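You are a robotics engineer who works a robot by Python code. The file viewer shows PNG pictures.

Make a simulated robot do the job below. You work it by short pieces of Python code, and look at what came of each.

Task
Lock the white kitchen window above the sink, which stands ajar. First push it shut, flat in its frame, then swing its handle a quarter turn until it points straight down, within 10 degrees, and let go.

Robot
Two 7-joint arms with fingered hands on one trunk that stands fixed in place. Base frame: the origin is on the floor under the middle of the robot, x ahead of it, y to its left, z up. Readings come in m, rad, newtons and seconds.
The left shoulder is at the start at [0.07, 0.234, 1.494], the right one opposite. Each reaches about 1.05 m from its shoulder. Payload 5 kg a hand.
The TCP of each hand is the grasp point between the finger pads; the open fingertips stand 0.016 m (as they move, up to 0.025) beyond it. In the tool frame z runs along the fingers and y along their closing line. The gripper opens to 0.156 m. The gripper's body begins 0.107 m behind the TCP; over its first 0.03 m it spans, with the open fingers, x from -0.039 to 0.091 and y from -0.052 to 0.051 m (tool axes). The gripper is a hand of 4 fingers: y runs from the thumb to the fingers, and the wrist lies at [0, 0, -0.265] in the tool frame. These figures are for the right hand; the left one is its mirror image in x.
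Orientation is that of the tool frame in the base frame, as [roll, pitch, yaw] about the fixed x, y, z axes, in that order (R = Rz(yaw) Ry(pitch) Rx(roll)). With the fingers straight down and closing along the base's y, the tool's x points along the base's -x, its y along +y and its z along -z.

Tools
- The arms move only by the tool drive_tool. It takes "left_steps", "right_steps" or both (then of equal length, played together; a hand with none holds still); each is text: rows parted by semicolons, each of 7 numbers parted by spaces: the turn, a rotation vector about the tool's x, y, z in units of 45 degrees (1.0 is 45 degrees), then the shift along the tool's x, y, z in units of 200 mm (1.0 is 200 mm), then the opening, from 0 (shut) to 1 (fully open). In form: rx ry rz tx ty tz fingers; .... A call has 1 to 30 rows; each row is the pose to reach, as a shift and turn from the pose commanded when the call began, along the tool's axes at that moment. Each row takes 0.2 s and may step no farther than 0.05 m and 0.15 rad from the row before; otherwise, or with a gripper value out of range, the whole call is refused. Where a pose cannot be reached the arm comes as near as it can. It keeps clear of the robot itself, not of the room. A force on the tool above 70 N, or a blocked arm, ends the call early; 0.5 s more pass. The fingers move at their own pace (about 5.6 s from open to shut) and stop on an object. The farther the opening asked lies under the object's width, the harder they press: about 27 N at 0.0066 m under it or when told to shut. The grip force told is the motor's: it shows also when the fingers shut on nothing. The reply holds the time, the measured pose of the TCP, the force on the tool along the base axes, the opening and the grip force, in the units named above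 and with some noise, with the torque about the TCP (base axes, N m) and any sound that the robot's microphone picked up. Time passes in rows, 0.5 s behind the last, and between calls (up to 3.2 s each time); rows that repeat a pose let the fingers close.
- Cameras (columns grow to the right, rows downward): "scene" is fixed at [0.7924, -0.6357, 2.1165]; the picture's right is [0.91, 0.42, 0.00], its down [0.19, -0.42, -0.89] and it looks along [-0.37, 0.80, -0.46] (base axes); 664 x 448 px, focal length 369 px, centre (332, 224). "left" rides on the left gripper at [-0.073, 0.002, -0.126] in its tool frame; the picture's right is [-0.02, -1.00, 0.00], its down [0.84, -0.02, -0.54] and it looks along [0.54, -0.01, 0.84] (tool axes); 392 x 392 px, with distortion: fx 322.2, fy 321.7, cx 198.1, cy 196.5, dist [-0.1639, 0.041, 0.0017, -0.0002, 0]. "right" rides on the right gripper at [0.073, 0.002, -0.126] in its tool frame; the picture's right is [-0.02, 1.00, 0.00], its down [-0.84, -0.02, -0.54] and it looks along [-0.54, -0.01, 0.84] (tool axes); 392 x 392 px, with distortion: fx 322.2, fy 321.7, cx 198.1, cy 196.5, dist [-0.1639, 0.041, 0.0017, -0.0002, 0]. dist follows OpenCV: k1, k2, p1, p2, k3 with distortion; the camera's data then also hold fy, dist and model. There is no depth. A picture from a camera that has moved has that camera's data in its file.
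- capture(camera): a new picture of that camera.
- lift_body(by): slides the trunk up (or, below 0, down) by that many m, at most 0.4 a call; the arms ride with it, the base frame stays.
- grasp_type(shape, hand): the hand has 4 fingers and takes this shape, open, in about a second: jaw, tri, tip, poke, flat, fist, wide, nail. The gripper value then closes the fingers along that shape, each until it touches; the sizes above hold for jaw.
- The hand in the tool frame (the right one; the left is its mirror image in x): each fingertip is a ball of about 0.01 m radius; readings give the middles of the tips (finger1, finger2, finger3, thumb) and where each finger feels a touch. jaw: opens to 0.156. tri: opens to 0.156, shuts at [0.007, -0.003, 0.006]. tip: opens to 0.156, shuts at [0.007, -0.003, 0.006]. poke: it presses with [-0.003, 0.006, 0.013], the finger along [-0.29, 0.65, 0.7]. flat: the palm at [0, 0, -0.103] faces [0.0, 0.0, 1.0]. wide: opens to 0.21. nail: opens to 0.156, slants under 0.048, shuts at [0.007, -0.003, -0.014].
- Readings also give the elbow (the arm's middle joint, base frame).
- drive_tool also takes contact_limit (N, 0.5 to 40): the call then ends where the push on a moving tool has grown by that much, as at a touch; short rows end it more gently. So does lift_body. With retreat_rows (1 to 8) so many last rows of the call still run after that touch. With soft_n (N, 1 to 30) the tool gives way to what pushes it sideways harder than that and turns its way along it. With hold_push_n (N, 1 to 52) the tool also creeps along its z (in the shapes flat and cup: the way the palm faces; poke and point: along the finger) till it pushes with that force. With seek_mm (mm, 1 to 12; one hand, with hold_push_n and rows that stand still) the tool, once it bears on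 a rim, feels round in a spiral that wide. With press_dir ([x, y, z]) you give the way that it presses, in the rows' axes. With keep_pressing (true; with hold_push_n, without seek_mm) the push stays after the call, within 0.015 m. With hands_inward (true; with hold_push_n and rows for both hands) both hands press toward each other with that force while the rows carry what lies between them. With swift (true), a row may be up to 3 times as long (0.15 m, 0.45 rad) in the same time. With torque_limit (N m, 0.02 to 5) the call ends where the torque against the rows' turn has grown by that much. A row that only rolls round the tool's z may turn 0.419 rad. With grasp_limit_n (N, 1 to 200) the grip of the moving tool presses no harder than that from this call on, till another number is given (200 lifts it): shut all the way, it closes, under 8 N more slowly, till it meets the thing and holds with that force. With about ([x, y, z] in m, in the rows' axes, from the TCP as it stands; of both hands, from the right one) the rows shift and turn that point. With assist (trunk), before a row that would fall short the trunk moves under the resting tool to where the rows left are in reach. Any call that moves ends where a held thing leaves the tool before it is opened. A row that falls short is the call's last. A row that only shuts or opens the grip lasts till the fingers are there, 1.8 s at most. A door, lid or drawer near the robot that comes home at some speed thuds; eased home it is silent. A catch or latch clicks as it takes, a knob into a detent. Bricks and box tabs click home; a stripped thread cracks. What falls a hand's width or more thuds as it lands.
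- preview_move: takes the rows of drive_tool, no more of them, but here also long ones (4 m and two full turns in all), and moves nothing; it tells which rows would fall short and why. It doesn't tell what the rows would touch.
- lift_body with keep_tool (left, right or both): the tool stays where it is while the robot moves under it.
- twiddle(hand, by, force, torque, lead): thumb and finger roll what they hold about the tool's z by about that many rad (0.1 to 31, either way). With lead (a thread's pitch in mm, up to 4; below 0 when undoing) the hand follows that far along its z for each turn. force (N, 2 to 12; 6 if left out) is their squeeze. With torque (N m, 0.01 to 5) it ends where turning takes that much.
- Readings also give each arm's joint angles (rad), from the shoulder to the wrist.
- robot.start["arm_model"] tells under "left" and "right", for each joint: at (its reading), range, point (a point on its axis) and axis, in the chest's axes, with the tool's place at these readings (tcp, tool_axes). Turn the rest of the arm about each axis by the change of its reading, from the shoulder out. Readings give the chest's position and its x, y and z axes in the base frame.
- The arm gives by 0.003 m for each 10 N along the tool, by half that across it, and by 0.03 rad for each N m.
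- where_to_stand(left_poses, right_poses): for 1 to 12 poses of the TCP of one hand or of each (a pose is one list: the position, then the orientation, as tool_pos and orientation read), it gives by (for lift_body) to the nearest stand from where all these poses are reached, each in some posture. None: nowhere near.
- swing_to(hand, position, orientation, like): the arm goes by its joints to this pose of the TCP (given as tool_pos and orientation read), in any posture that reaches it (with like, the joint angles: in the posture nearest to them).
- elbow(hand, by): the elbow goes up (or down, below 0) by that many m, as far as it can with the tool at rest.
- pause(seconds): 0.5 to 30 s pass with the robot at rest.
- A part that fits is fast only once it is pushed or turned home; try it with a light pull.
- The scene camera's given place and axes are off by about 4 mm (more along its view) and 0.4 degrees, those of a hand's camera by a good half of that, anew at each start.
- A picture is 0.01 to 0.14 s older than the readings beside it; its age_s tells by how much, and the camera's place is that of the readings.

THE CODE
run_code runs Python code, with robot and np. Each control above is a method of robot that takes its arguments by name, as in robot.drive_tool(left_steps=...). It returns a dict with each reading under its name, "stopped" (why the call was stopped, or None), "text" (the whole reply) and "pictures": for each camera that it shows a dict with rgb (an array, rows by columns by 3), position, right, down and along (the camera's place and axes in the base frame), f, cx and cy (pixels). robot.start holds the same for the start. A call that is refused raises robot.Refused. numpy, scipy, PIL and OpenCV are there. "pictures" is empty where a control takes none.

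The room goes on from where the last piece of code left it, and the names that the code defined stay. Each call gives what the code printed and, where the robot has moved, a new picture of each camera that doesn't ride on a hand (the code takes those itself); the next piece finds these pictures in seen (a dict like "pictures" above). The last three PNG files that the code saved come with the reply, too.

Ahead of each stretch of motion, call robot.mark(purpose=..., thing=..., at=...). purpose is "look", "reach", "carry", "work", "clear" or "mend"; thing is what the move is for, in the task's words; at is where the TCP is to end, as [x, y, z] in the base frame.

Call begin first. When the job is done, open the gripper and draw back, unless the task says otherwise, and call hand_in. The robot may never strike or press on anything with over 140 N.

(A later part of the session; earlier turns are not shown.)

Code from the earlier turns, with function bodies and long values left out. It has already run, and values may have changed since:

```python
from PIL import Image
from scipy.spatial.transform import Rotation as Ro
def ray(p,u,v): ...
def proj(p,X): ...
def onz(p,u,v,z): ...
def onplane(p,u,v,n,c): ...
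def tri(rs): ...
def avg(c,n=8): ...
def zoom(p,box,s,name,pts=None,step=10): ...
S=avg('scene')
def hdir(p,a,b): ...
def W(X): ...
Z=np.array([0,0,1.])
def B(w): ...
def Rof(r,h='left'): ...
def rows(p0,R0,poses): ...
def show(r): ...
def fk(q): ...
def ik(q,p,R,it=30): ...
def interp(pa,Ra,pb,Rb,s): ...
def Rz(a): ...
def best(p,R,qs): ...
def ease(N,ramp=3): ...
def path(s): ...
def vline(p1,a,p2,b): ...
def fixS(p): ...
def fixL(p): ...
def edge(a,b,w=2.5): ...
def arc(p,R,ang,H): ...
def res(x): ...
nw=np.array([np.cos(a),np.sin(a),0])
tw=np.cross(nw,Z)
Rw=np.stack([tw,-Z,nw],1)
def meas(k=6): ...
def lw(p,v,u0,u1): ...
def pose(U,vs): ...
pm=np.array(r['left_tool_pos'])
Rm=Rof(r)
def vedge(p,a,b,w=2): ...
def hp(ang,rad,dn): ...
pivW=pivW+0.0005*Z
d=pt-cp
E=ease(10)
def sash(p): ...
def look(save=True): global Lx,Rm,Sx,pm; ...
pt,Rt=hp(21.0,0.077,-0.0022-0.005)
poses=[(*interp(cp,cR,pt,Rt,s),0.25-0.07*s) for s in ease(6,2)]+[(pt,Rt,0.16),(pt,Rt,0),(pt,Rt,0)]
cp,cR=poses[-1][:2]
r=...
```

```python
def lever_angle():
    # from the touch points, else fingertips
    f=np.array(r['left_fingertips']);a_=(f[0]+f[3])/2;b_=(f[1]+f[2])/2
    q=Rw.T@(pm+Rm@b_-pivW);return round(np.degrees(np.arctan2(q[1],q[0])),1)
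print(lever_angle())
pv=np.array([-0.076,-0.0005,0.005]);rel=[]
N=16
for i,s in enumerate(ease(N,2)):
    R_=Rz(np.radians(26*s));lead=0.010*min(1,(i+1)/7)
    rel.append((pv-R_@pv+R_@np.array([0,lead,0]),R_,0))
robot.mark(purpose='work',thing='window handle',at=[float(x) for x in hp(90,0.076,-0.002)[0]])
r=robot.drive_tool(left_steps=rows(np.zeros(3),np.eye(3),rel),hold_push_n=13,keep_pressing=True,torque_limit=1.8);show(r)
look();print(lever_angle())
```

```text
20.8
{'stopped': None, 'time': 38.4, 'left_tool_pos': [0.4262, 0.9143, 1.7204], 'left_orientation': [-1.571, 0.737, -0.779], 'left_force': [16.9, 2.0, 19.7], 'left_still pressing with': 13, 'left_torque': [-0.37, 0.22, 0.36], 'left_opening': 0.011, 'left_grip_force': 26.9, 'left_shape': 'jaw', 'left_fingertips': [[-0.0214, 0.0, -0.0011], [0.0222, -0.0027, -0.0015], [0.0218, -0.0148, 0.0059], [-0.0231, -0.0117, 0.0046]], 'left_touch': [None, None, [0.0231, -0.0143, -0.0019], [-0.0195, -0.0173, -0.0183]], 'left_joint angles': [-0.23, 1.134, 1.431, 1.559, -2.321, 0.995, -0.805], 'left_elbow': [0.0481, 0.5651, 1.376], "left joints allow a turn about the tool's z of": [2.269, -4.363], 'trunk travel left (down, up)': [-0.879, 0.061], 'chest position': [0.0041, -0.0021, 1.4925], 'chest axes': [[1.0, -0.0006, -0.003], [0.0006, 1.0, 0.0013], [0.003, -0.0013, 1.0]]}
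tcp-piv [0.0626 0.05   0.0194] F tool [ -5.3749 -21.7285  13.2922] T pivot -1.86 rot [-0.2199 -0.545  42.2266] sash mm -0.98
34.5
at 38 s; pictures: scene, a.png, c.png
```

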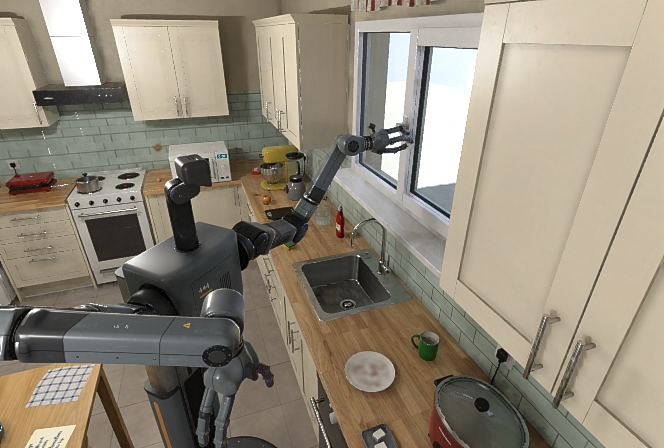

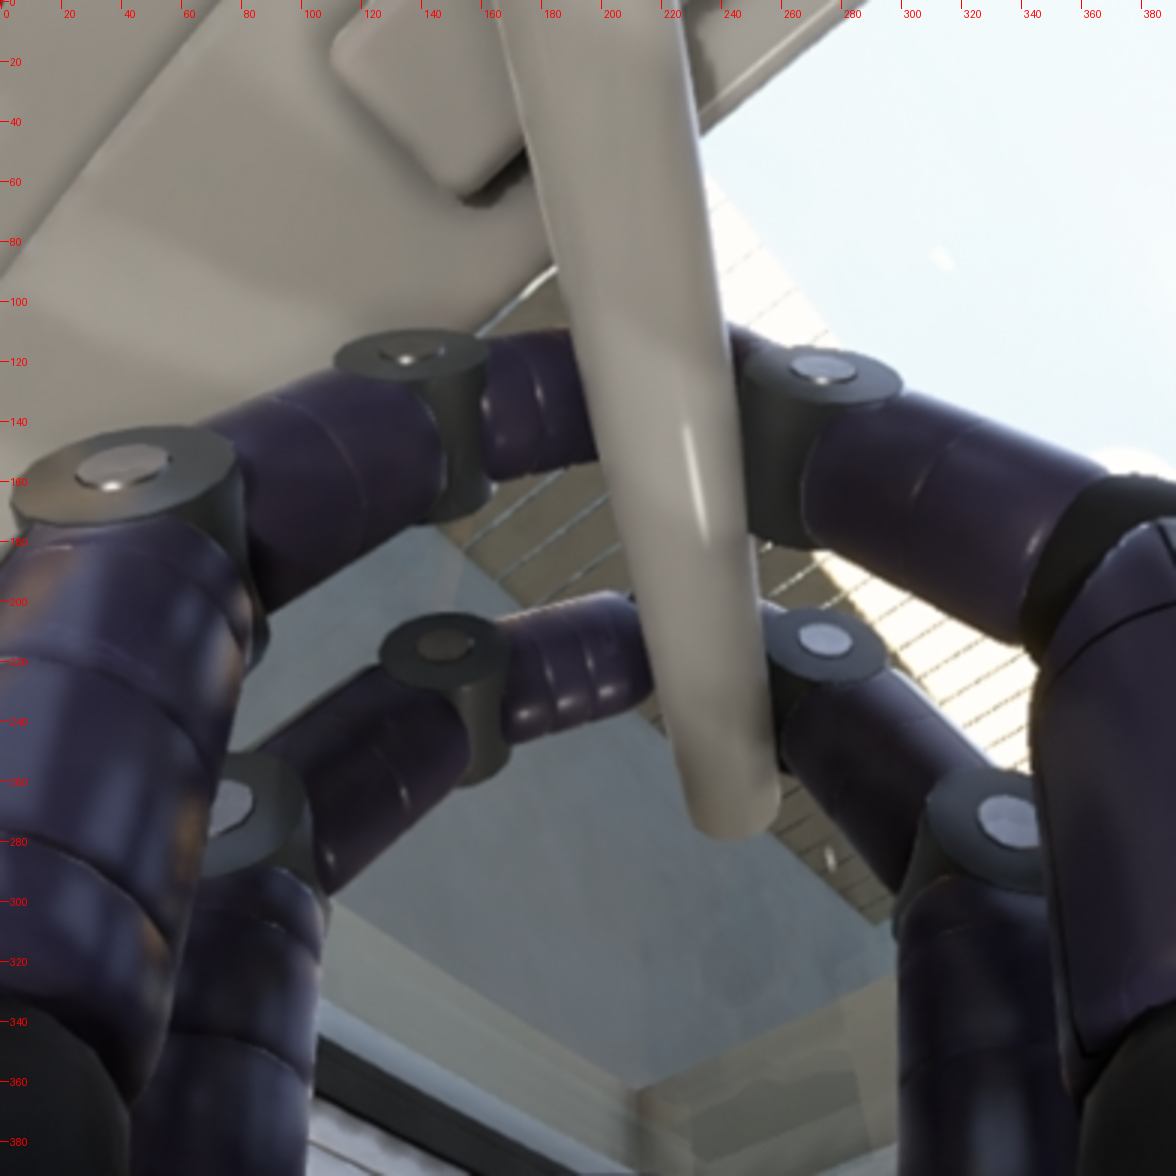

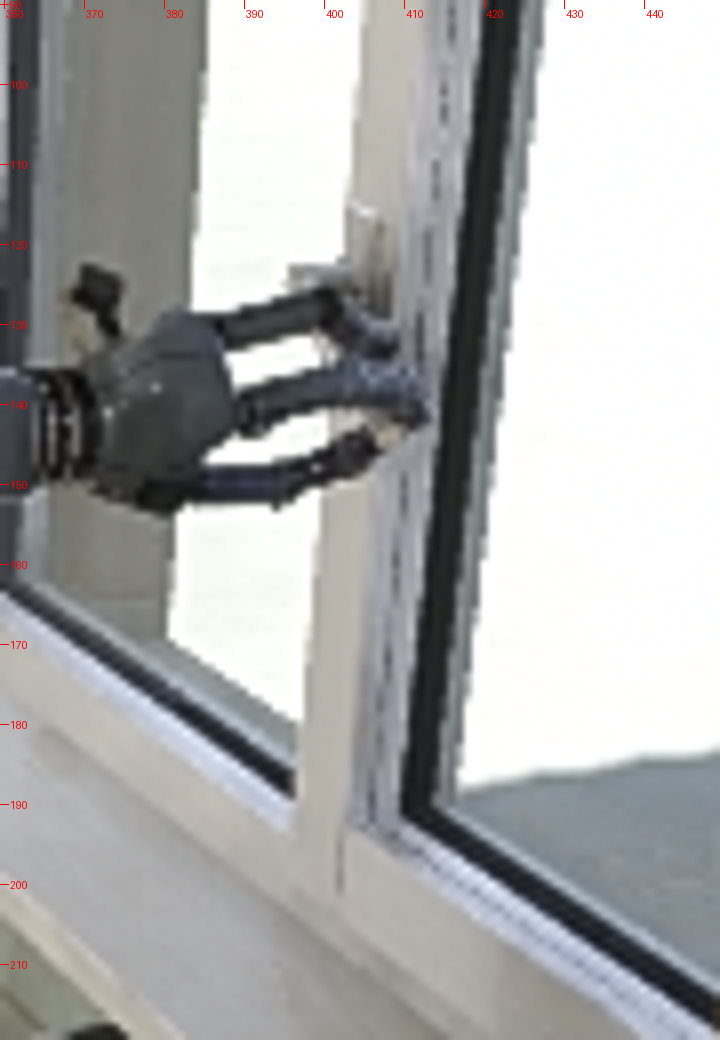

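```python
for i in range(3):
    c_=robot.capture(camera='left');p_=c_['pictures']['left'];print(c_['text'][:200],Rw.T@(p_['position']-Rm@np.array([-0.073,0.002,-0.126])-pivW))
look()
def ang_from(p,uv1,uv2,dn=-0.001):
    a_=Rw.T@(onplane(p,*uv1,nw,pivW@nw+dn)-pivW);b_=Rw.T@(onplane(p,*uv2,nw,pivW@nw+dn)-pivW)
    return a_,b_,np.degrees(np.arctan2(b_[1]-a_[1],b_[0]-a_[0])),np.degrees(np.arctan2(b_[1],b_[0]))
print(ang_from(Lx,(197,3),(244,270)))
```

```text
taken [0.0626 0.05   0.0194]
taken [0.0626 0.05   0.0194]
taken [0.0626 0.05   0.0194]
tcp-piv [0.0626 0.05   0.0194] F tool [ -5.3749 -21.7285  13.2922] T pivot -1.86 rot [-0.2199 -0.545  42.2266] sash mm -0.98
(array([ 0.0078,  0.0037, -0.001 ]), array([ 0.1045,  0.0591, -0.001 ]), np.float64(29.839143070198364), np.float64(29.505206841550212))
at 38 s; pictures: a.png, c.png
```

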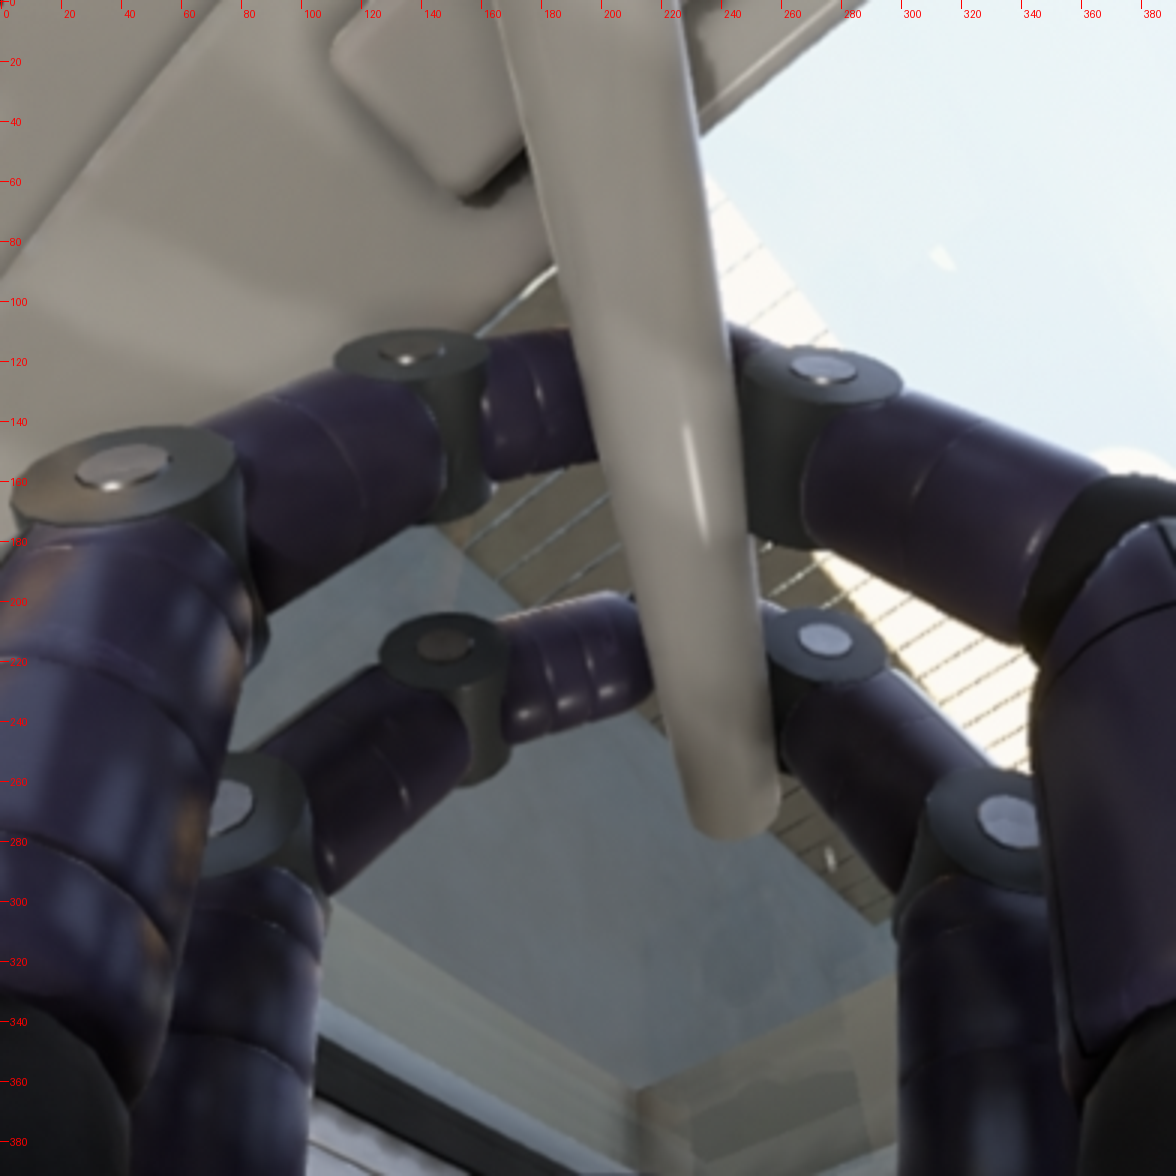

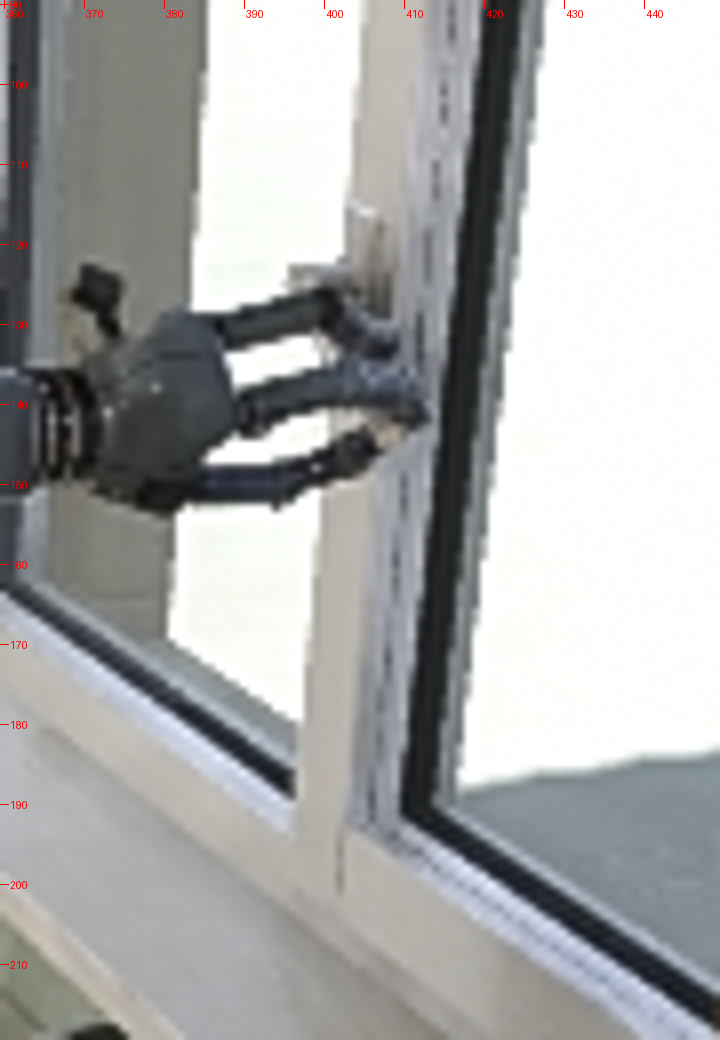

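```python
pv=np.array([-0.0775,-0.0105,0]);rel=[]
for s in ease(5,2):
    R_=Rz(np.radians(9*s));rel.append((pv-R_@pv+np.array([0,0,-0.007*min(1,1.6*s)]),R_,0))
r=robot.drive_tool(left_steps=rows(np.zeros(3),np.eye(3),rel),torque_limit=1.8);show(r)
look()
```

```text
{'stopped': None, 'time': 39.7, 'left_tool_pos': [0.421, 0.9205, 1.7119], 'left_orientation': [-1.583, 0.884, -0.784], 'left_force': [26.7, 6.3, 22.0], 'left_torque': [-0.49, 0.11, 0.75], 'left_opening': 0.0094, 'left_grip_force': 27.0, 'left_shape': 'jaw', 'left_fingertips': [[-0.022, -0.0014, 0.0], [0.0228, -0.0032, -0.0028], [0.0217, -0.0153, 0.0064], [-0.0226, -0.0123, 0.0046]], 'left_touch': [None, None, [0.0223, -0.0188, -0.0048], [-0.0206, -0.0181, -0.018]], 'left_joint angles': [-0.26, 1.119, 1.461, 1.562, -2.307, 0.993, -0.965], 'left_elbow': [0.0403, 0.5646, 1.3689], "left joints allow a turn about the tool's z of": [2.094, -4.538], 'trunk travel left (down, up)': [-0.879, 0.061], 'chest position': [0.0058, -0.0013, 1.4938], 'chest axes': [[1.0, -0.0007, -0.0047], [0.0007, 1.0, 0.0011], [0.0047, -0.0011, 1.0]]}
tcp-piv [0.0535 0.0581 0.0182] F tool [ -7.8452 -25.4118  23.0059] T pivot -2.28 rot [-0.7769 -0.5707 50.6472] sash mm -1.05
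at 40 s; pictures: scene, a.png, c.png
```

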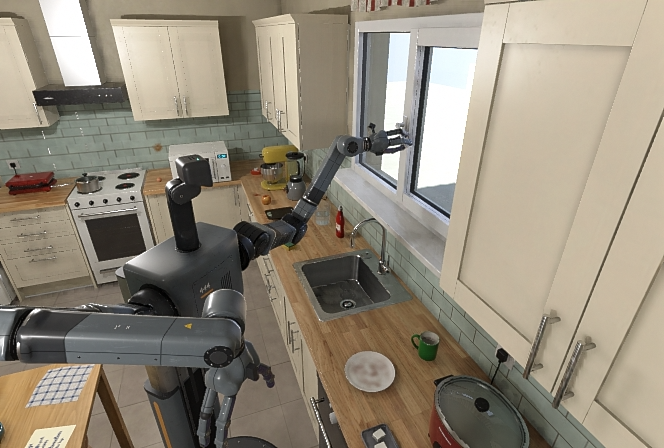

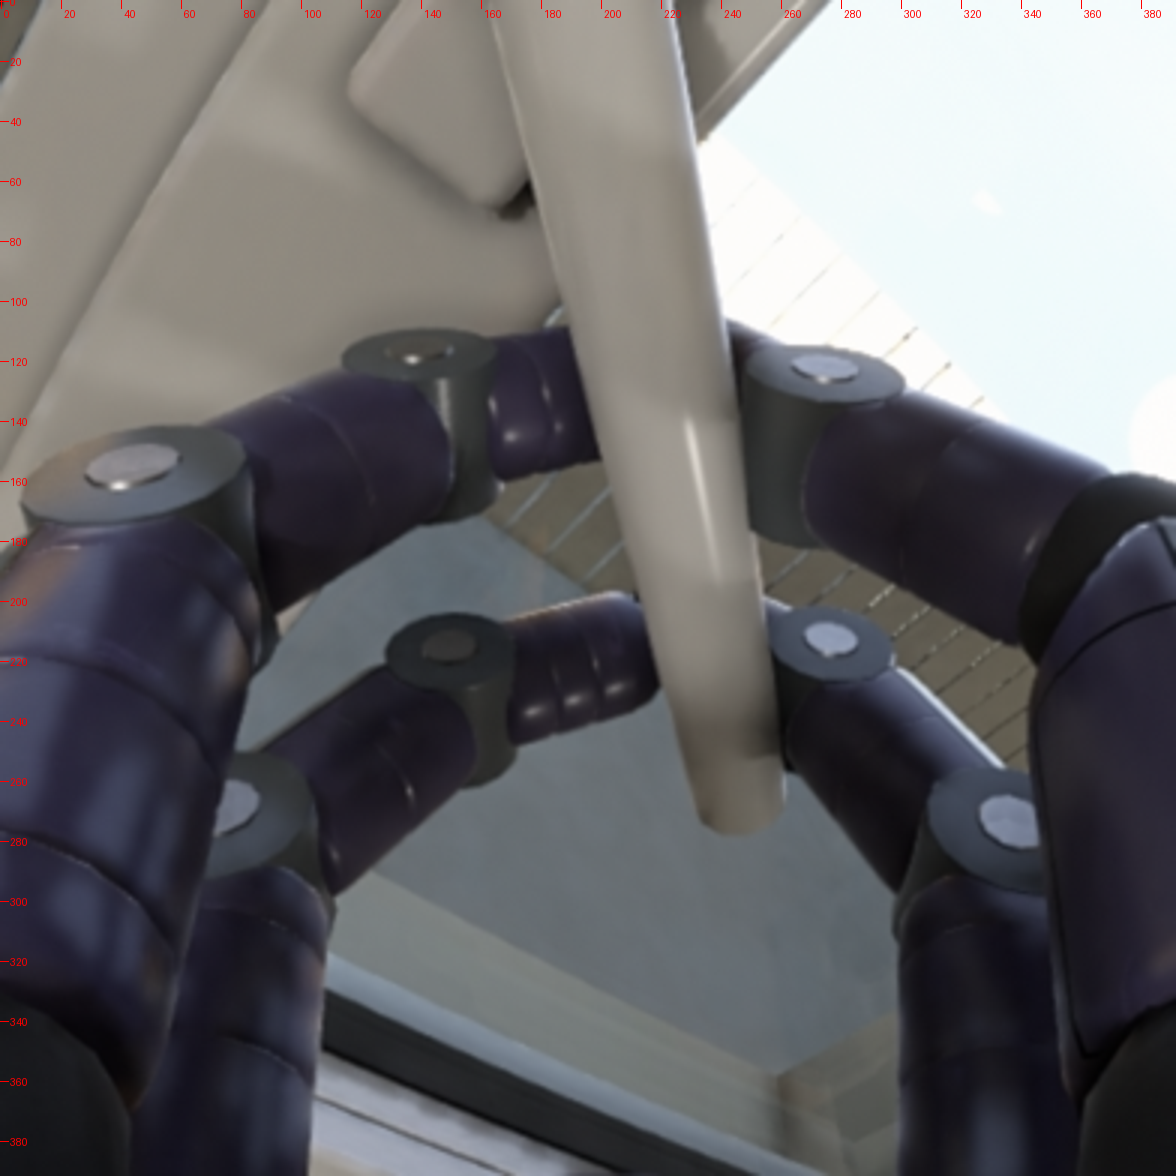

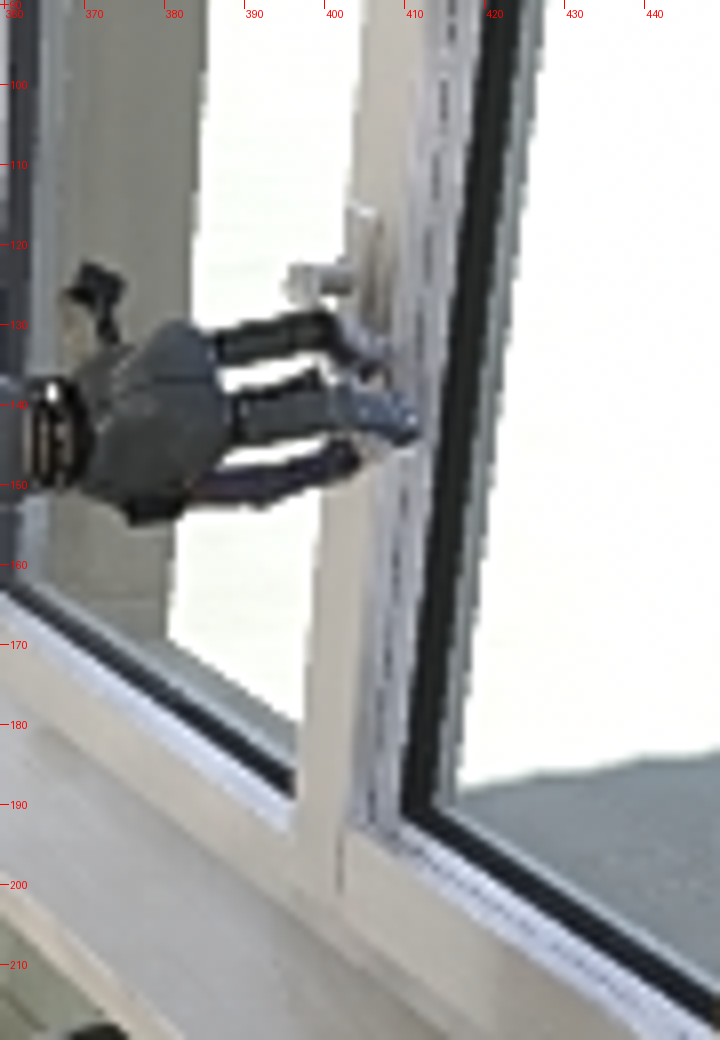

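```python
print(ang_from(Lx,(195.5,3),(246.5,269)))
pv=np.array([-0.0765,-0.0105,0]);rel=[]
for s in ease(17,2.5):
    R_=Rz(np.radians(51*s));rel.append((pv-R_@pv+np.array([0,0,0.003*min(1,4*s)]),R_,0))
st=rows(np.zeros(3),np.eye(3),rel)
print(robot.preview_move(left_steps=st)['text'])
r=robot.drive_tool(left_steps=st,torque_limit=1.2);show(r)
look()
```

```text
(array([ 0.0057,  0.0044, -0.001 ]), array([ 0.0949,  0.0725, -0.001 ]), np.float64(37.361022012247865), np.float64(37.38887551685117))
every row is in reach
left fingertips at the last pose, as now bent (base frame): [[0.363, 0.967, 1.72], [0.356, 0.97, 1.676], [0.371, 0.968, 1.674], [0.375, 0.963, 1.718]]
{'stopped': None, 'time': 43.4, 'left_tool_pos': [0.3781, 0.9636, 1.6961], 'left_orientation': [1.581, 1.362, 2.376], 'left_force': [23.3, -11.8, -6.0], 'left_torque': [-0.03, -0.39, 0.52], 'left_opening': 0.009, 'left_grip_force': 26.5, 'left_shape': 'jaw', 'left_fingertips': [[-0.0216, 0.0004, 0.0002], [0.0212, -0.0035, -0.003], [0.0217, -0.0153, 0.0064], [-0.0231, -0.0122, 0.0056]], 'left_touch': [None, None, [0.0234, -0.0157, -0.0012], [-0.0197, -0.0168, -0.0172]], 'left_joint angles': [-0.403, 1.091, 1.599, 1.454, -2.155, 0.915, -2.005], 'left_elbow': [0.0155, 0.5612, 1.372], "left joints allow a turn about the tool's z of": [1.047, -5.585], 'trunk travel left (down, up)': [-0.879, 0.061], 'chest position': [0.0084, -0.0024, 1.4929], 'chest axes': [[1.0, -0.0006, -0.0056], [0.0007, 1.0, 0.0017], [0.0056, -0.0017, 1.0]]}
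tcp-piv [-0.0063  0.0744  0.0191] F tool [  0.6927 -25.5976   7.9002] T pivot -2.18 rot [ -0.7661  -0.4422 101.96  ] sash mm -0.97
at 43 s; pictures: scene, a.png, c.png
```

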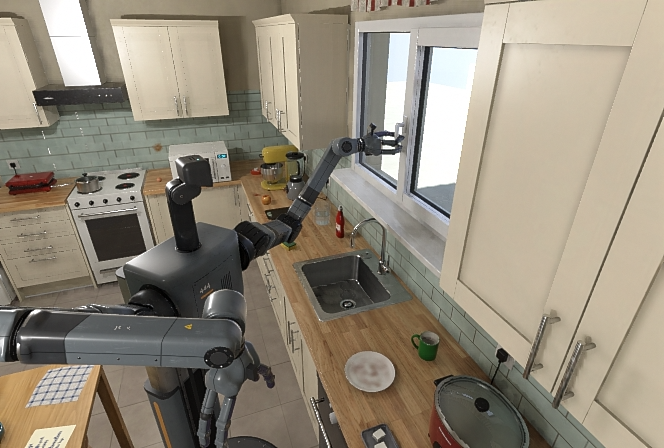

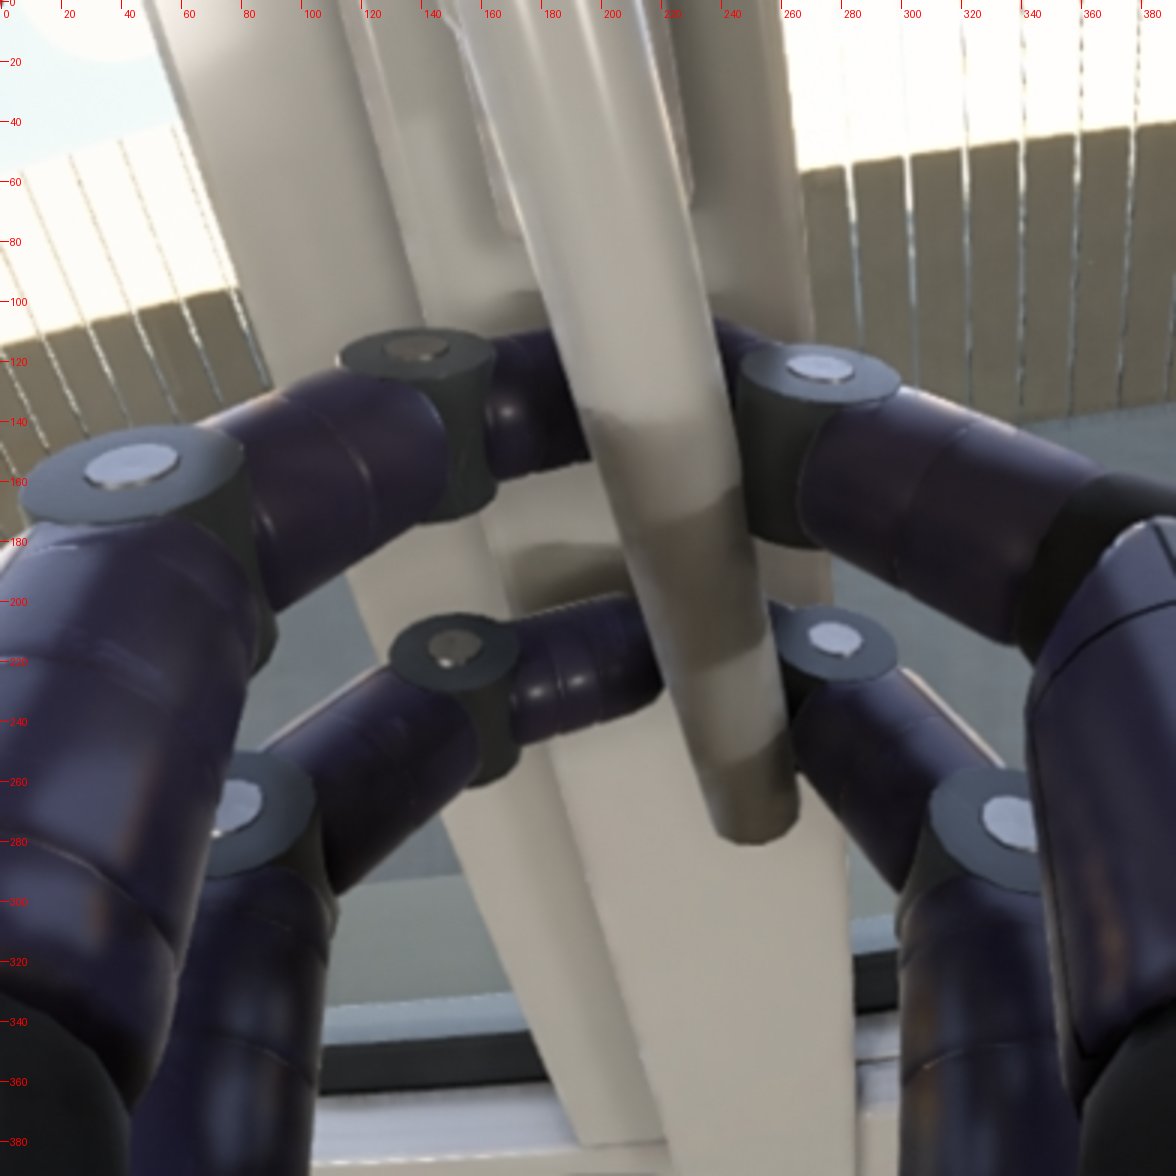

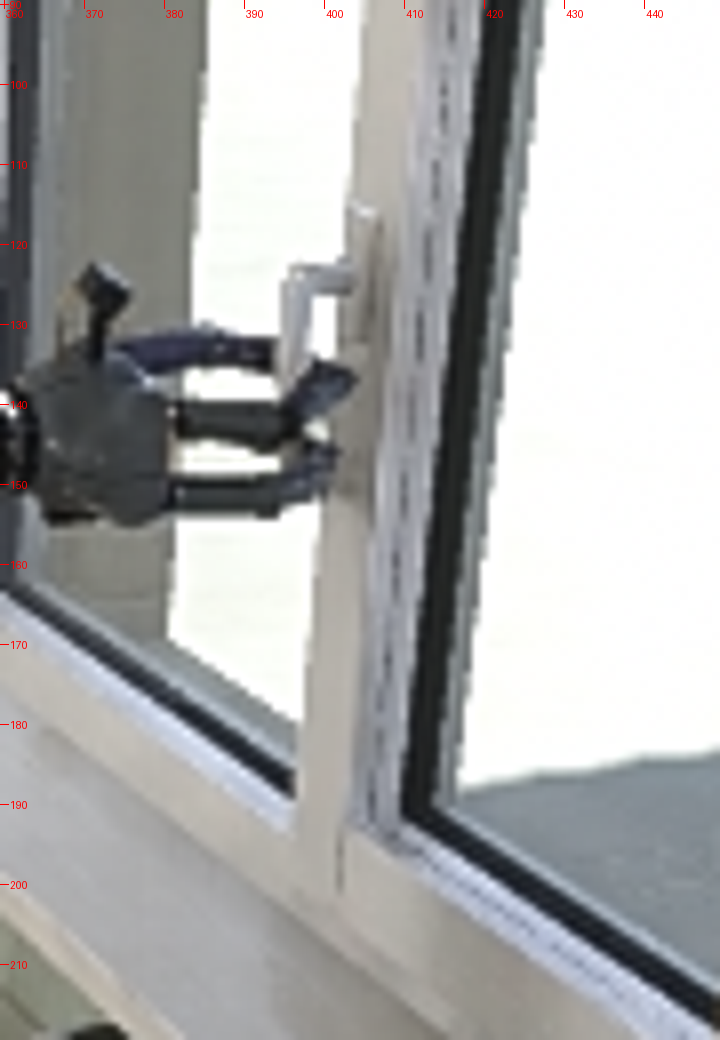

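```python
print('lever',ang_from(Lx,(187,20),(251,272)))
print('stile R',ang_from(Lx,(260,5),(285,380),0.044))
print('stile L',ang_from(Lx,(114,5),(221,380),0.044))
```

```text
lever (array([ 0.0024,  0.0078, -0.001 ]), array([ 0.0103,  0.1177, -0.001 ]), np.float64(85.91027433548831), np.float64(84.9978684722567))
stile R (array([0.0315, 0.0094, 0.044 ]), array([0.0315, 0.3325, 0.044 ]), np.float64(89.99478551928676), np.float64(84.58772424461822))
stile L (array([-0.0294, -0.0024,  0.044 ]), array([-0.0311,  0.3179,  0.044 ]), np.float64(90.30356220065539), np.float64(95.58729770083585))
at 43 s; pictures: none, as the robot has not moved
```

```python
rel=[(pv-Rz(a)@pv,Rz(a),0) for a in np.radians([1.3,2.8,3.8])]
r=robot.drive_tool(left_steps=rows(np.zeros(3),np.eye(3),rel),torque_limit=0.8);show(r)
look(False)
if r['stopped'] is None:
    cp,cR=pm.copy(),Rm.copy();poses=[]
    lat=np.r_[ease(7,2),np.ones(15)]
    back=np.r_[np.zeros(5),0.001,0.003,0.006,0.010,0.010+0.17*ease(13,4)]
    for i in range(22):
        poses.append((cp+0.023*lat[i]*tw-back[i]*nw,cR@Rz(np.radians(-13*lat[i])),min(0.5,0.06+0.04*i)))
    robot.mark(purpose='clear',thing='window handle',at=[float(x) for x in poses[-1][0]-0.014*tw])
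    r=robot.drive_tool(left_steps=rows(cp,cR,poses));show(r)
look()
```

```text
{'stopped': None, 'time': 44.4, 'left_tool_pos': [0.3743, 0.9679, 1.6955], 'left_orientation': [1.583, 1.292, 2.376], 'left_force': [22.8, -11.5, -9.0], 'left_torque': [0.02, -0.41, 0.52], 'left_opening': 0.009, 'left_grip_force': 27.2, 'left_shape': 'jaw', 'left_fingertips': [[-0.0216, 0.0004, 0.0002], [0.0212, -0.0035, -0.003], [0.0217, -0.0153, 0.0064], [-0.0231, -0.0122, 0.0056]], 'left_touch': [None, None, [0.0238, -0.0302, -0.0154], [-0.0204, -0.0172, -0.0174]], 'left_joint angles': [-0.414, 1.096, 1.611, 1.44, -2.145, 0.913, -2.086], 'left_elbow': [0.0155, 0.5633, 1.3716], "left joints allow a turn about the tool's z of": [0.873, -5.76], 'trunk travel left (down, up)': [-0.879, 0.061], 'chest position': [0.008, -0.0022, 1.493], 'chest axes': [[1.0, -0.0004, -0.0054], [0.0005, 1.0, 0.0015], [0.0054, -0.0015, 1.0]]}
tcp-piv [-0.012   0.0744  0.0184] F tool [  1.9356 -25.848    7.8244] T pivot -2.18 rot [ -0.7469  -0.284  105.9702] sash mm -0.97
{'stopped': None, 'time': 49.1, 'left_tool_pos': [0.2435, 0.8321, 1.6977], 'left_orientation': [1.552, 1.521, 2.337], 'left_force': [-0.1, -0.5, -0.2], 'left_torque': [-0.01, 0.01, 0.0], 'left_opening': 0.078, 'left_grip_force': 0.1, 'left_shape': 'jaw', 'left_fingertips': [[-0.0226, 0.0478, 0.0056], [0.0219, 0.0493, 0.0063], [0.022, -0.0487, 0.0066], [-0.0224, -0.0491, 0.0061]], 'left_joint angles': [-0.382, 0.84, 1.866, 1.922, -2.103, 1.264, -1.815], 'left_elbow': [-0.0173, 0.5178, 1.3], "left joints allow a turn about the tool's z of": [1.222, -5.411], 'trunk travel left (down, up)': [-0.879, 0.061], 'chest position': [-0.0004, 0.0002, 1.4931], 'chest axes': [[1.0, 0.0, 0.0], [0.0, 1.0, 0.0], [0.0, 0.0, 1.0]]}
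tcp-piv [-0.0078  0.0712 -0.1703] F tool [ 0.1853 -0.2926 -0.4243] T pivot -0.02 rot [-0.1012 -0.179  92.8526] sash mm -0.97
at 49 s; pictures: scene, a.png, c.png
```

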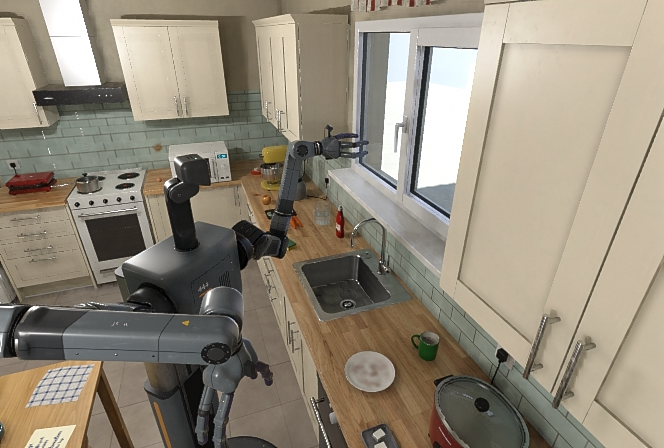

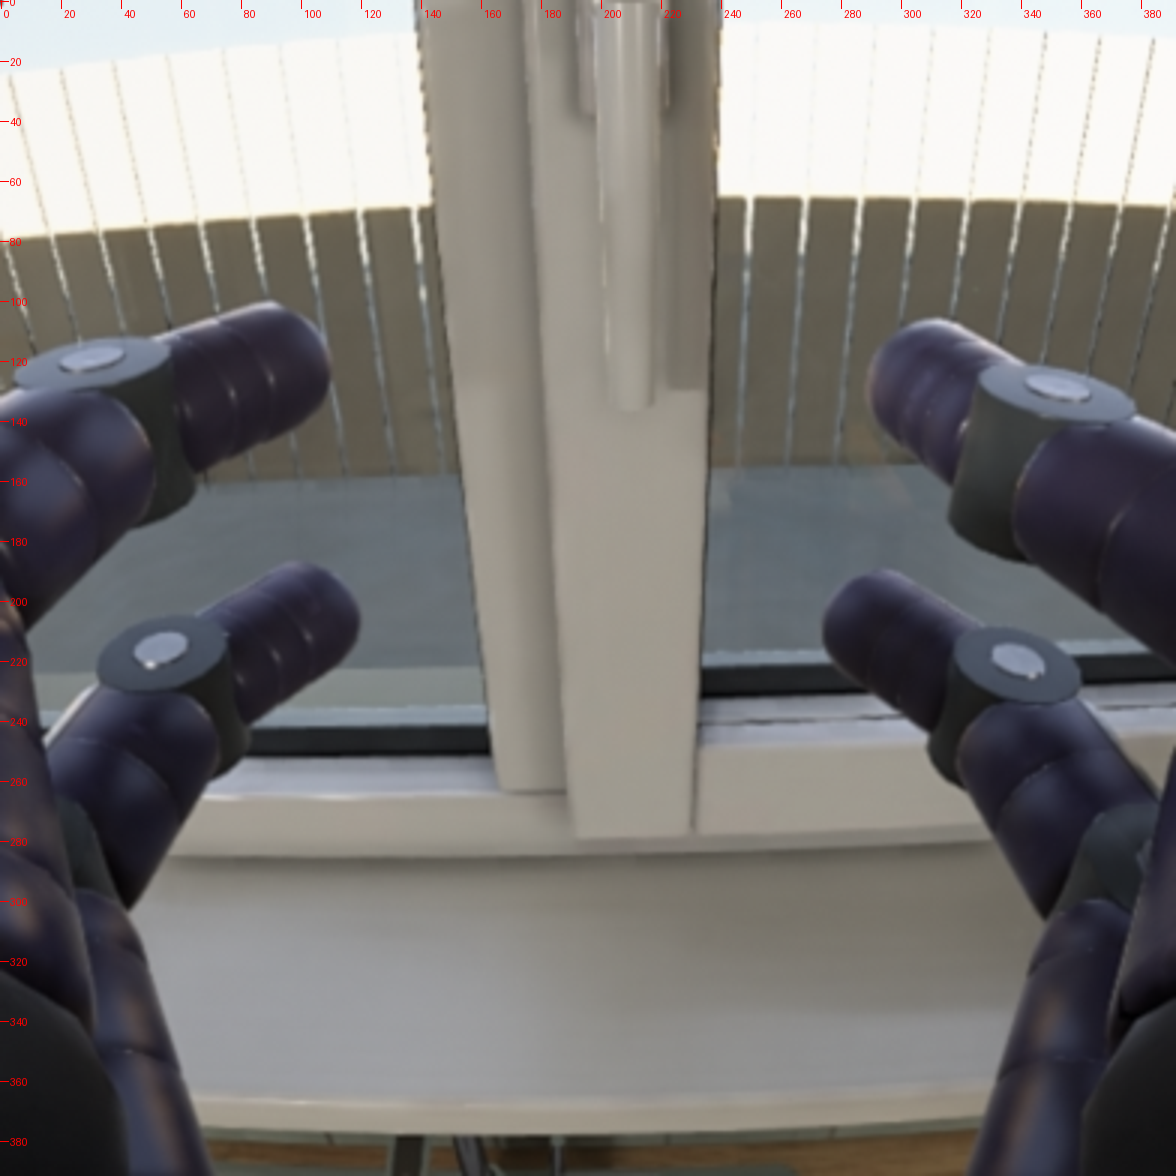

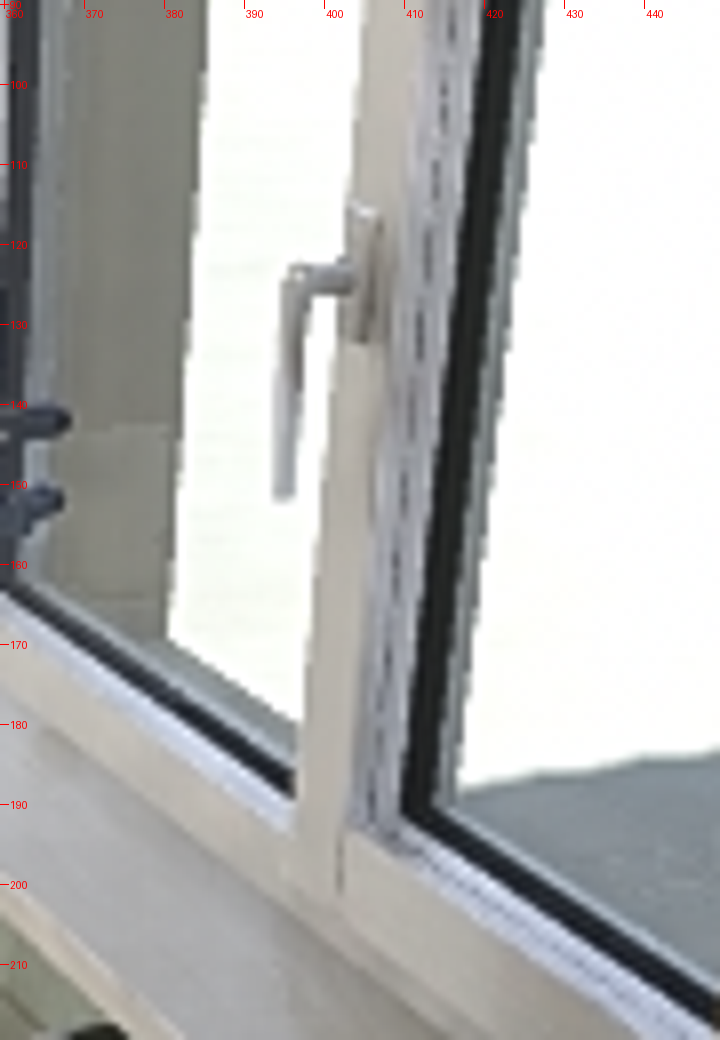

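```python
print('lever',ang_from(Lx,(208,5),(210,133)))
print('stile',ang_from(Lx,(239,5),(231.5,245),0.044))
g=Sx['rgb'].astype(float).mean(2)
for nm,a_,b_ in [('sash',(412,193),(447,218)),('fixed',(360,163.5),(394,188))]:
    e=edge(a_,b_,2);print(nm,hdir(Sx,e[0],e[1])[1])
d=np.abs(Sx['rgb'].astype(int)-S['rgb'].astype(int)).clip(0,85).astype(np.uint8)*3
Image.fromarray(d).resize((1328,896)).save('a.png')
```

```text
lever (array([ 0.0002,  0.0031, -0.001 ]), array([ 0.0008,  0.1186, -0.001 ]), np.float64(89.7098887222189), np.float64(89.59987967881374))
stile (array([0.0308, 0.0041, 0.044 ]), array([0.0313, 0.3056, 0.044 ]), np.float64(89.90170797162666), np.float64(84.15510506397698))
sash -44.90337128488584
fixed -44.95826367286912
at 49 s; pictures: a.png
```

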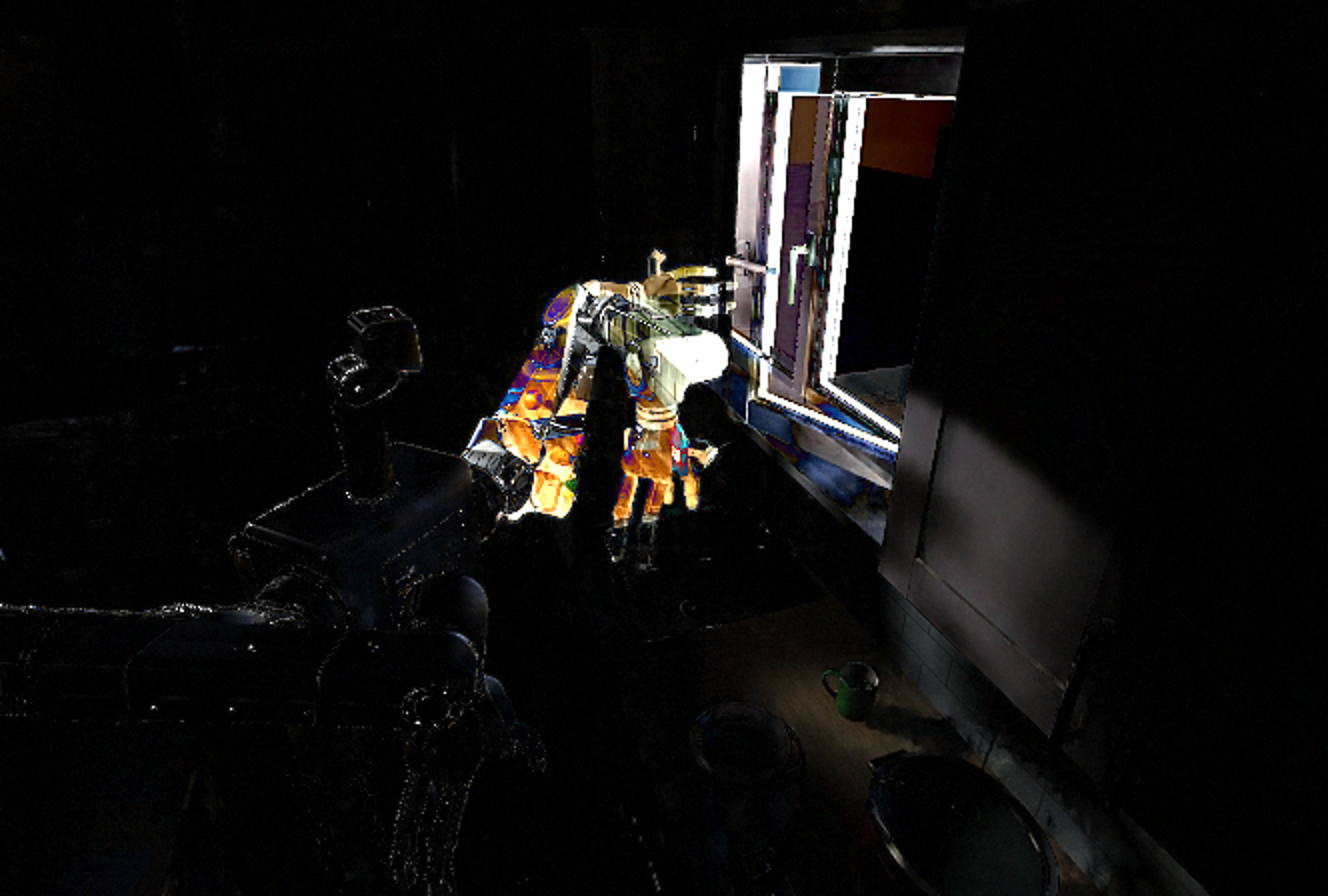

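Request:
hand_in()

```text
Handed in.
```

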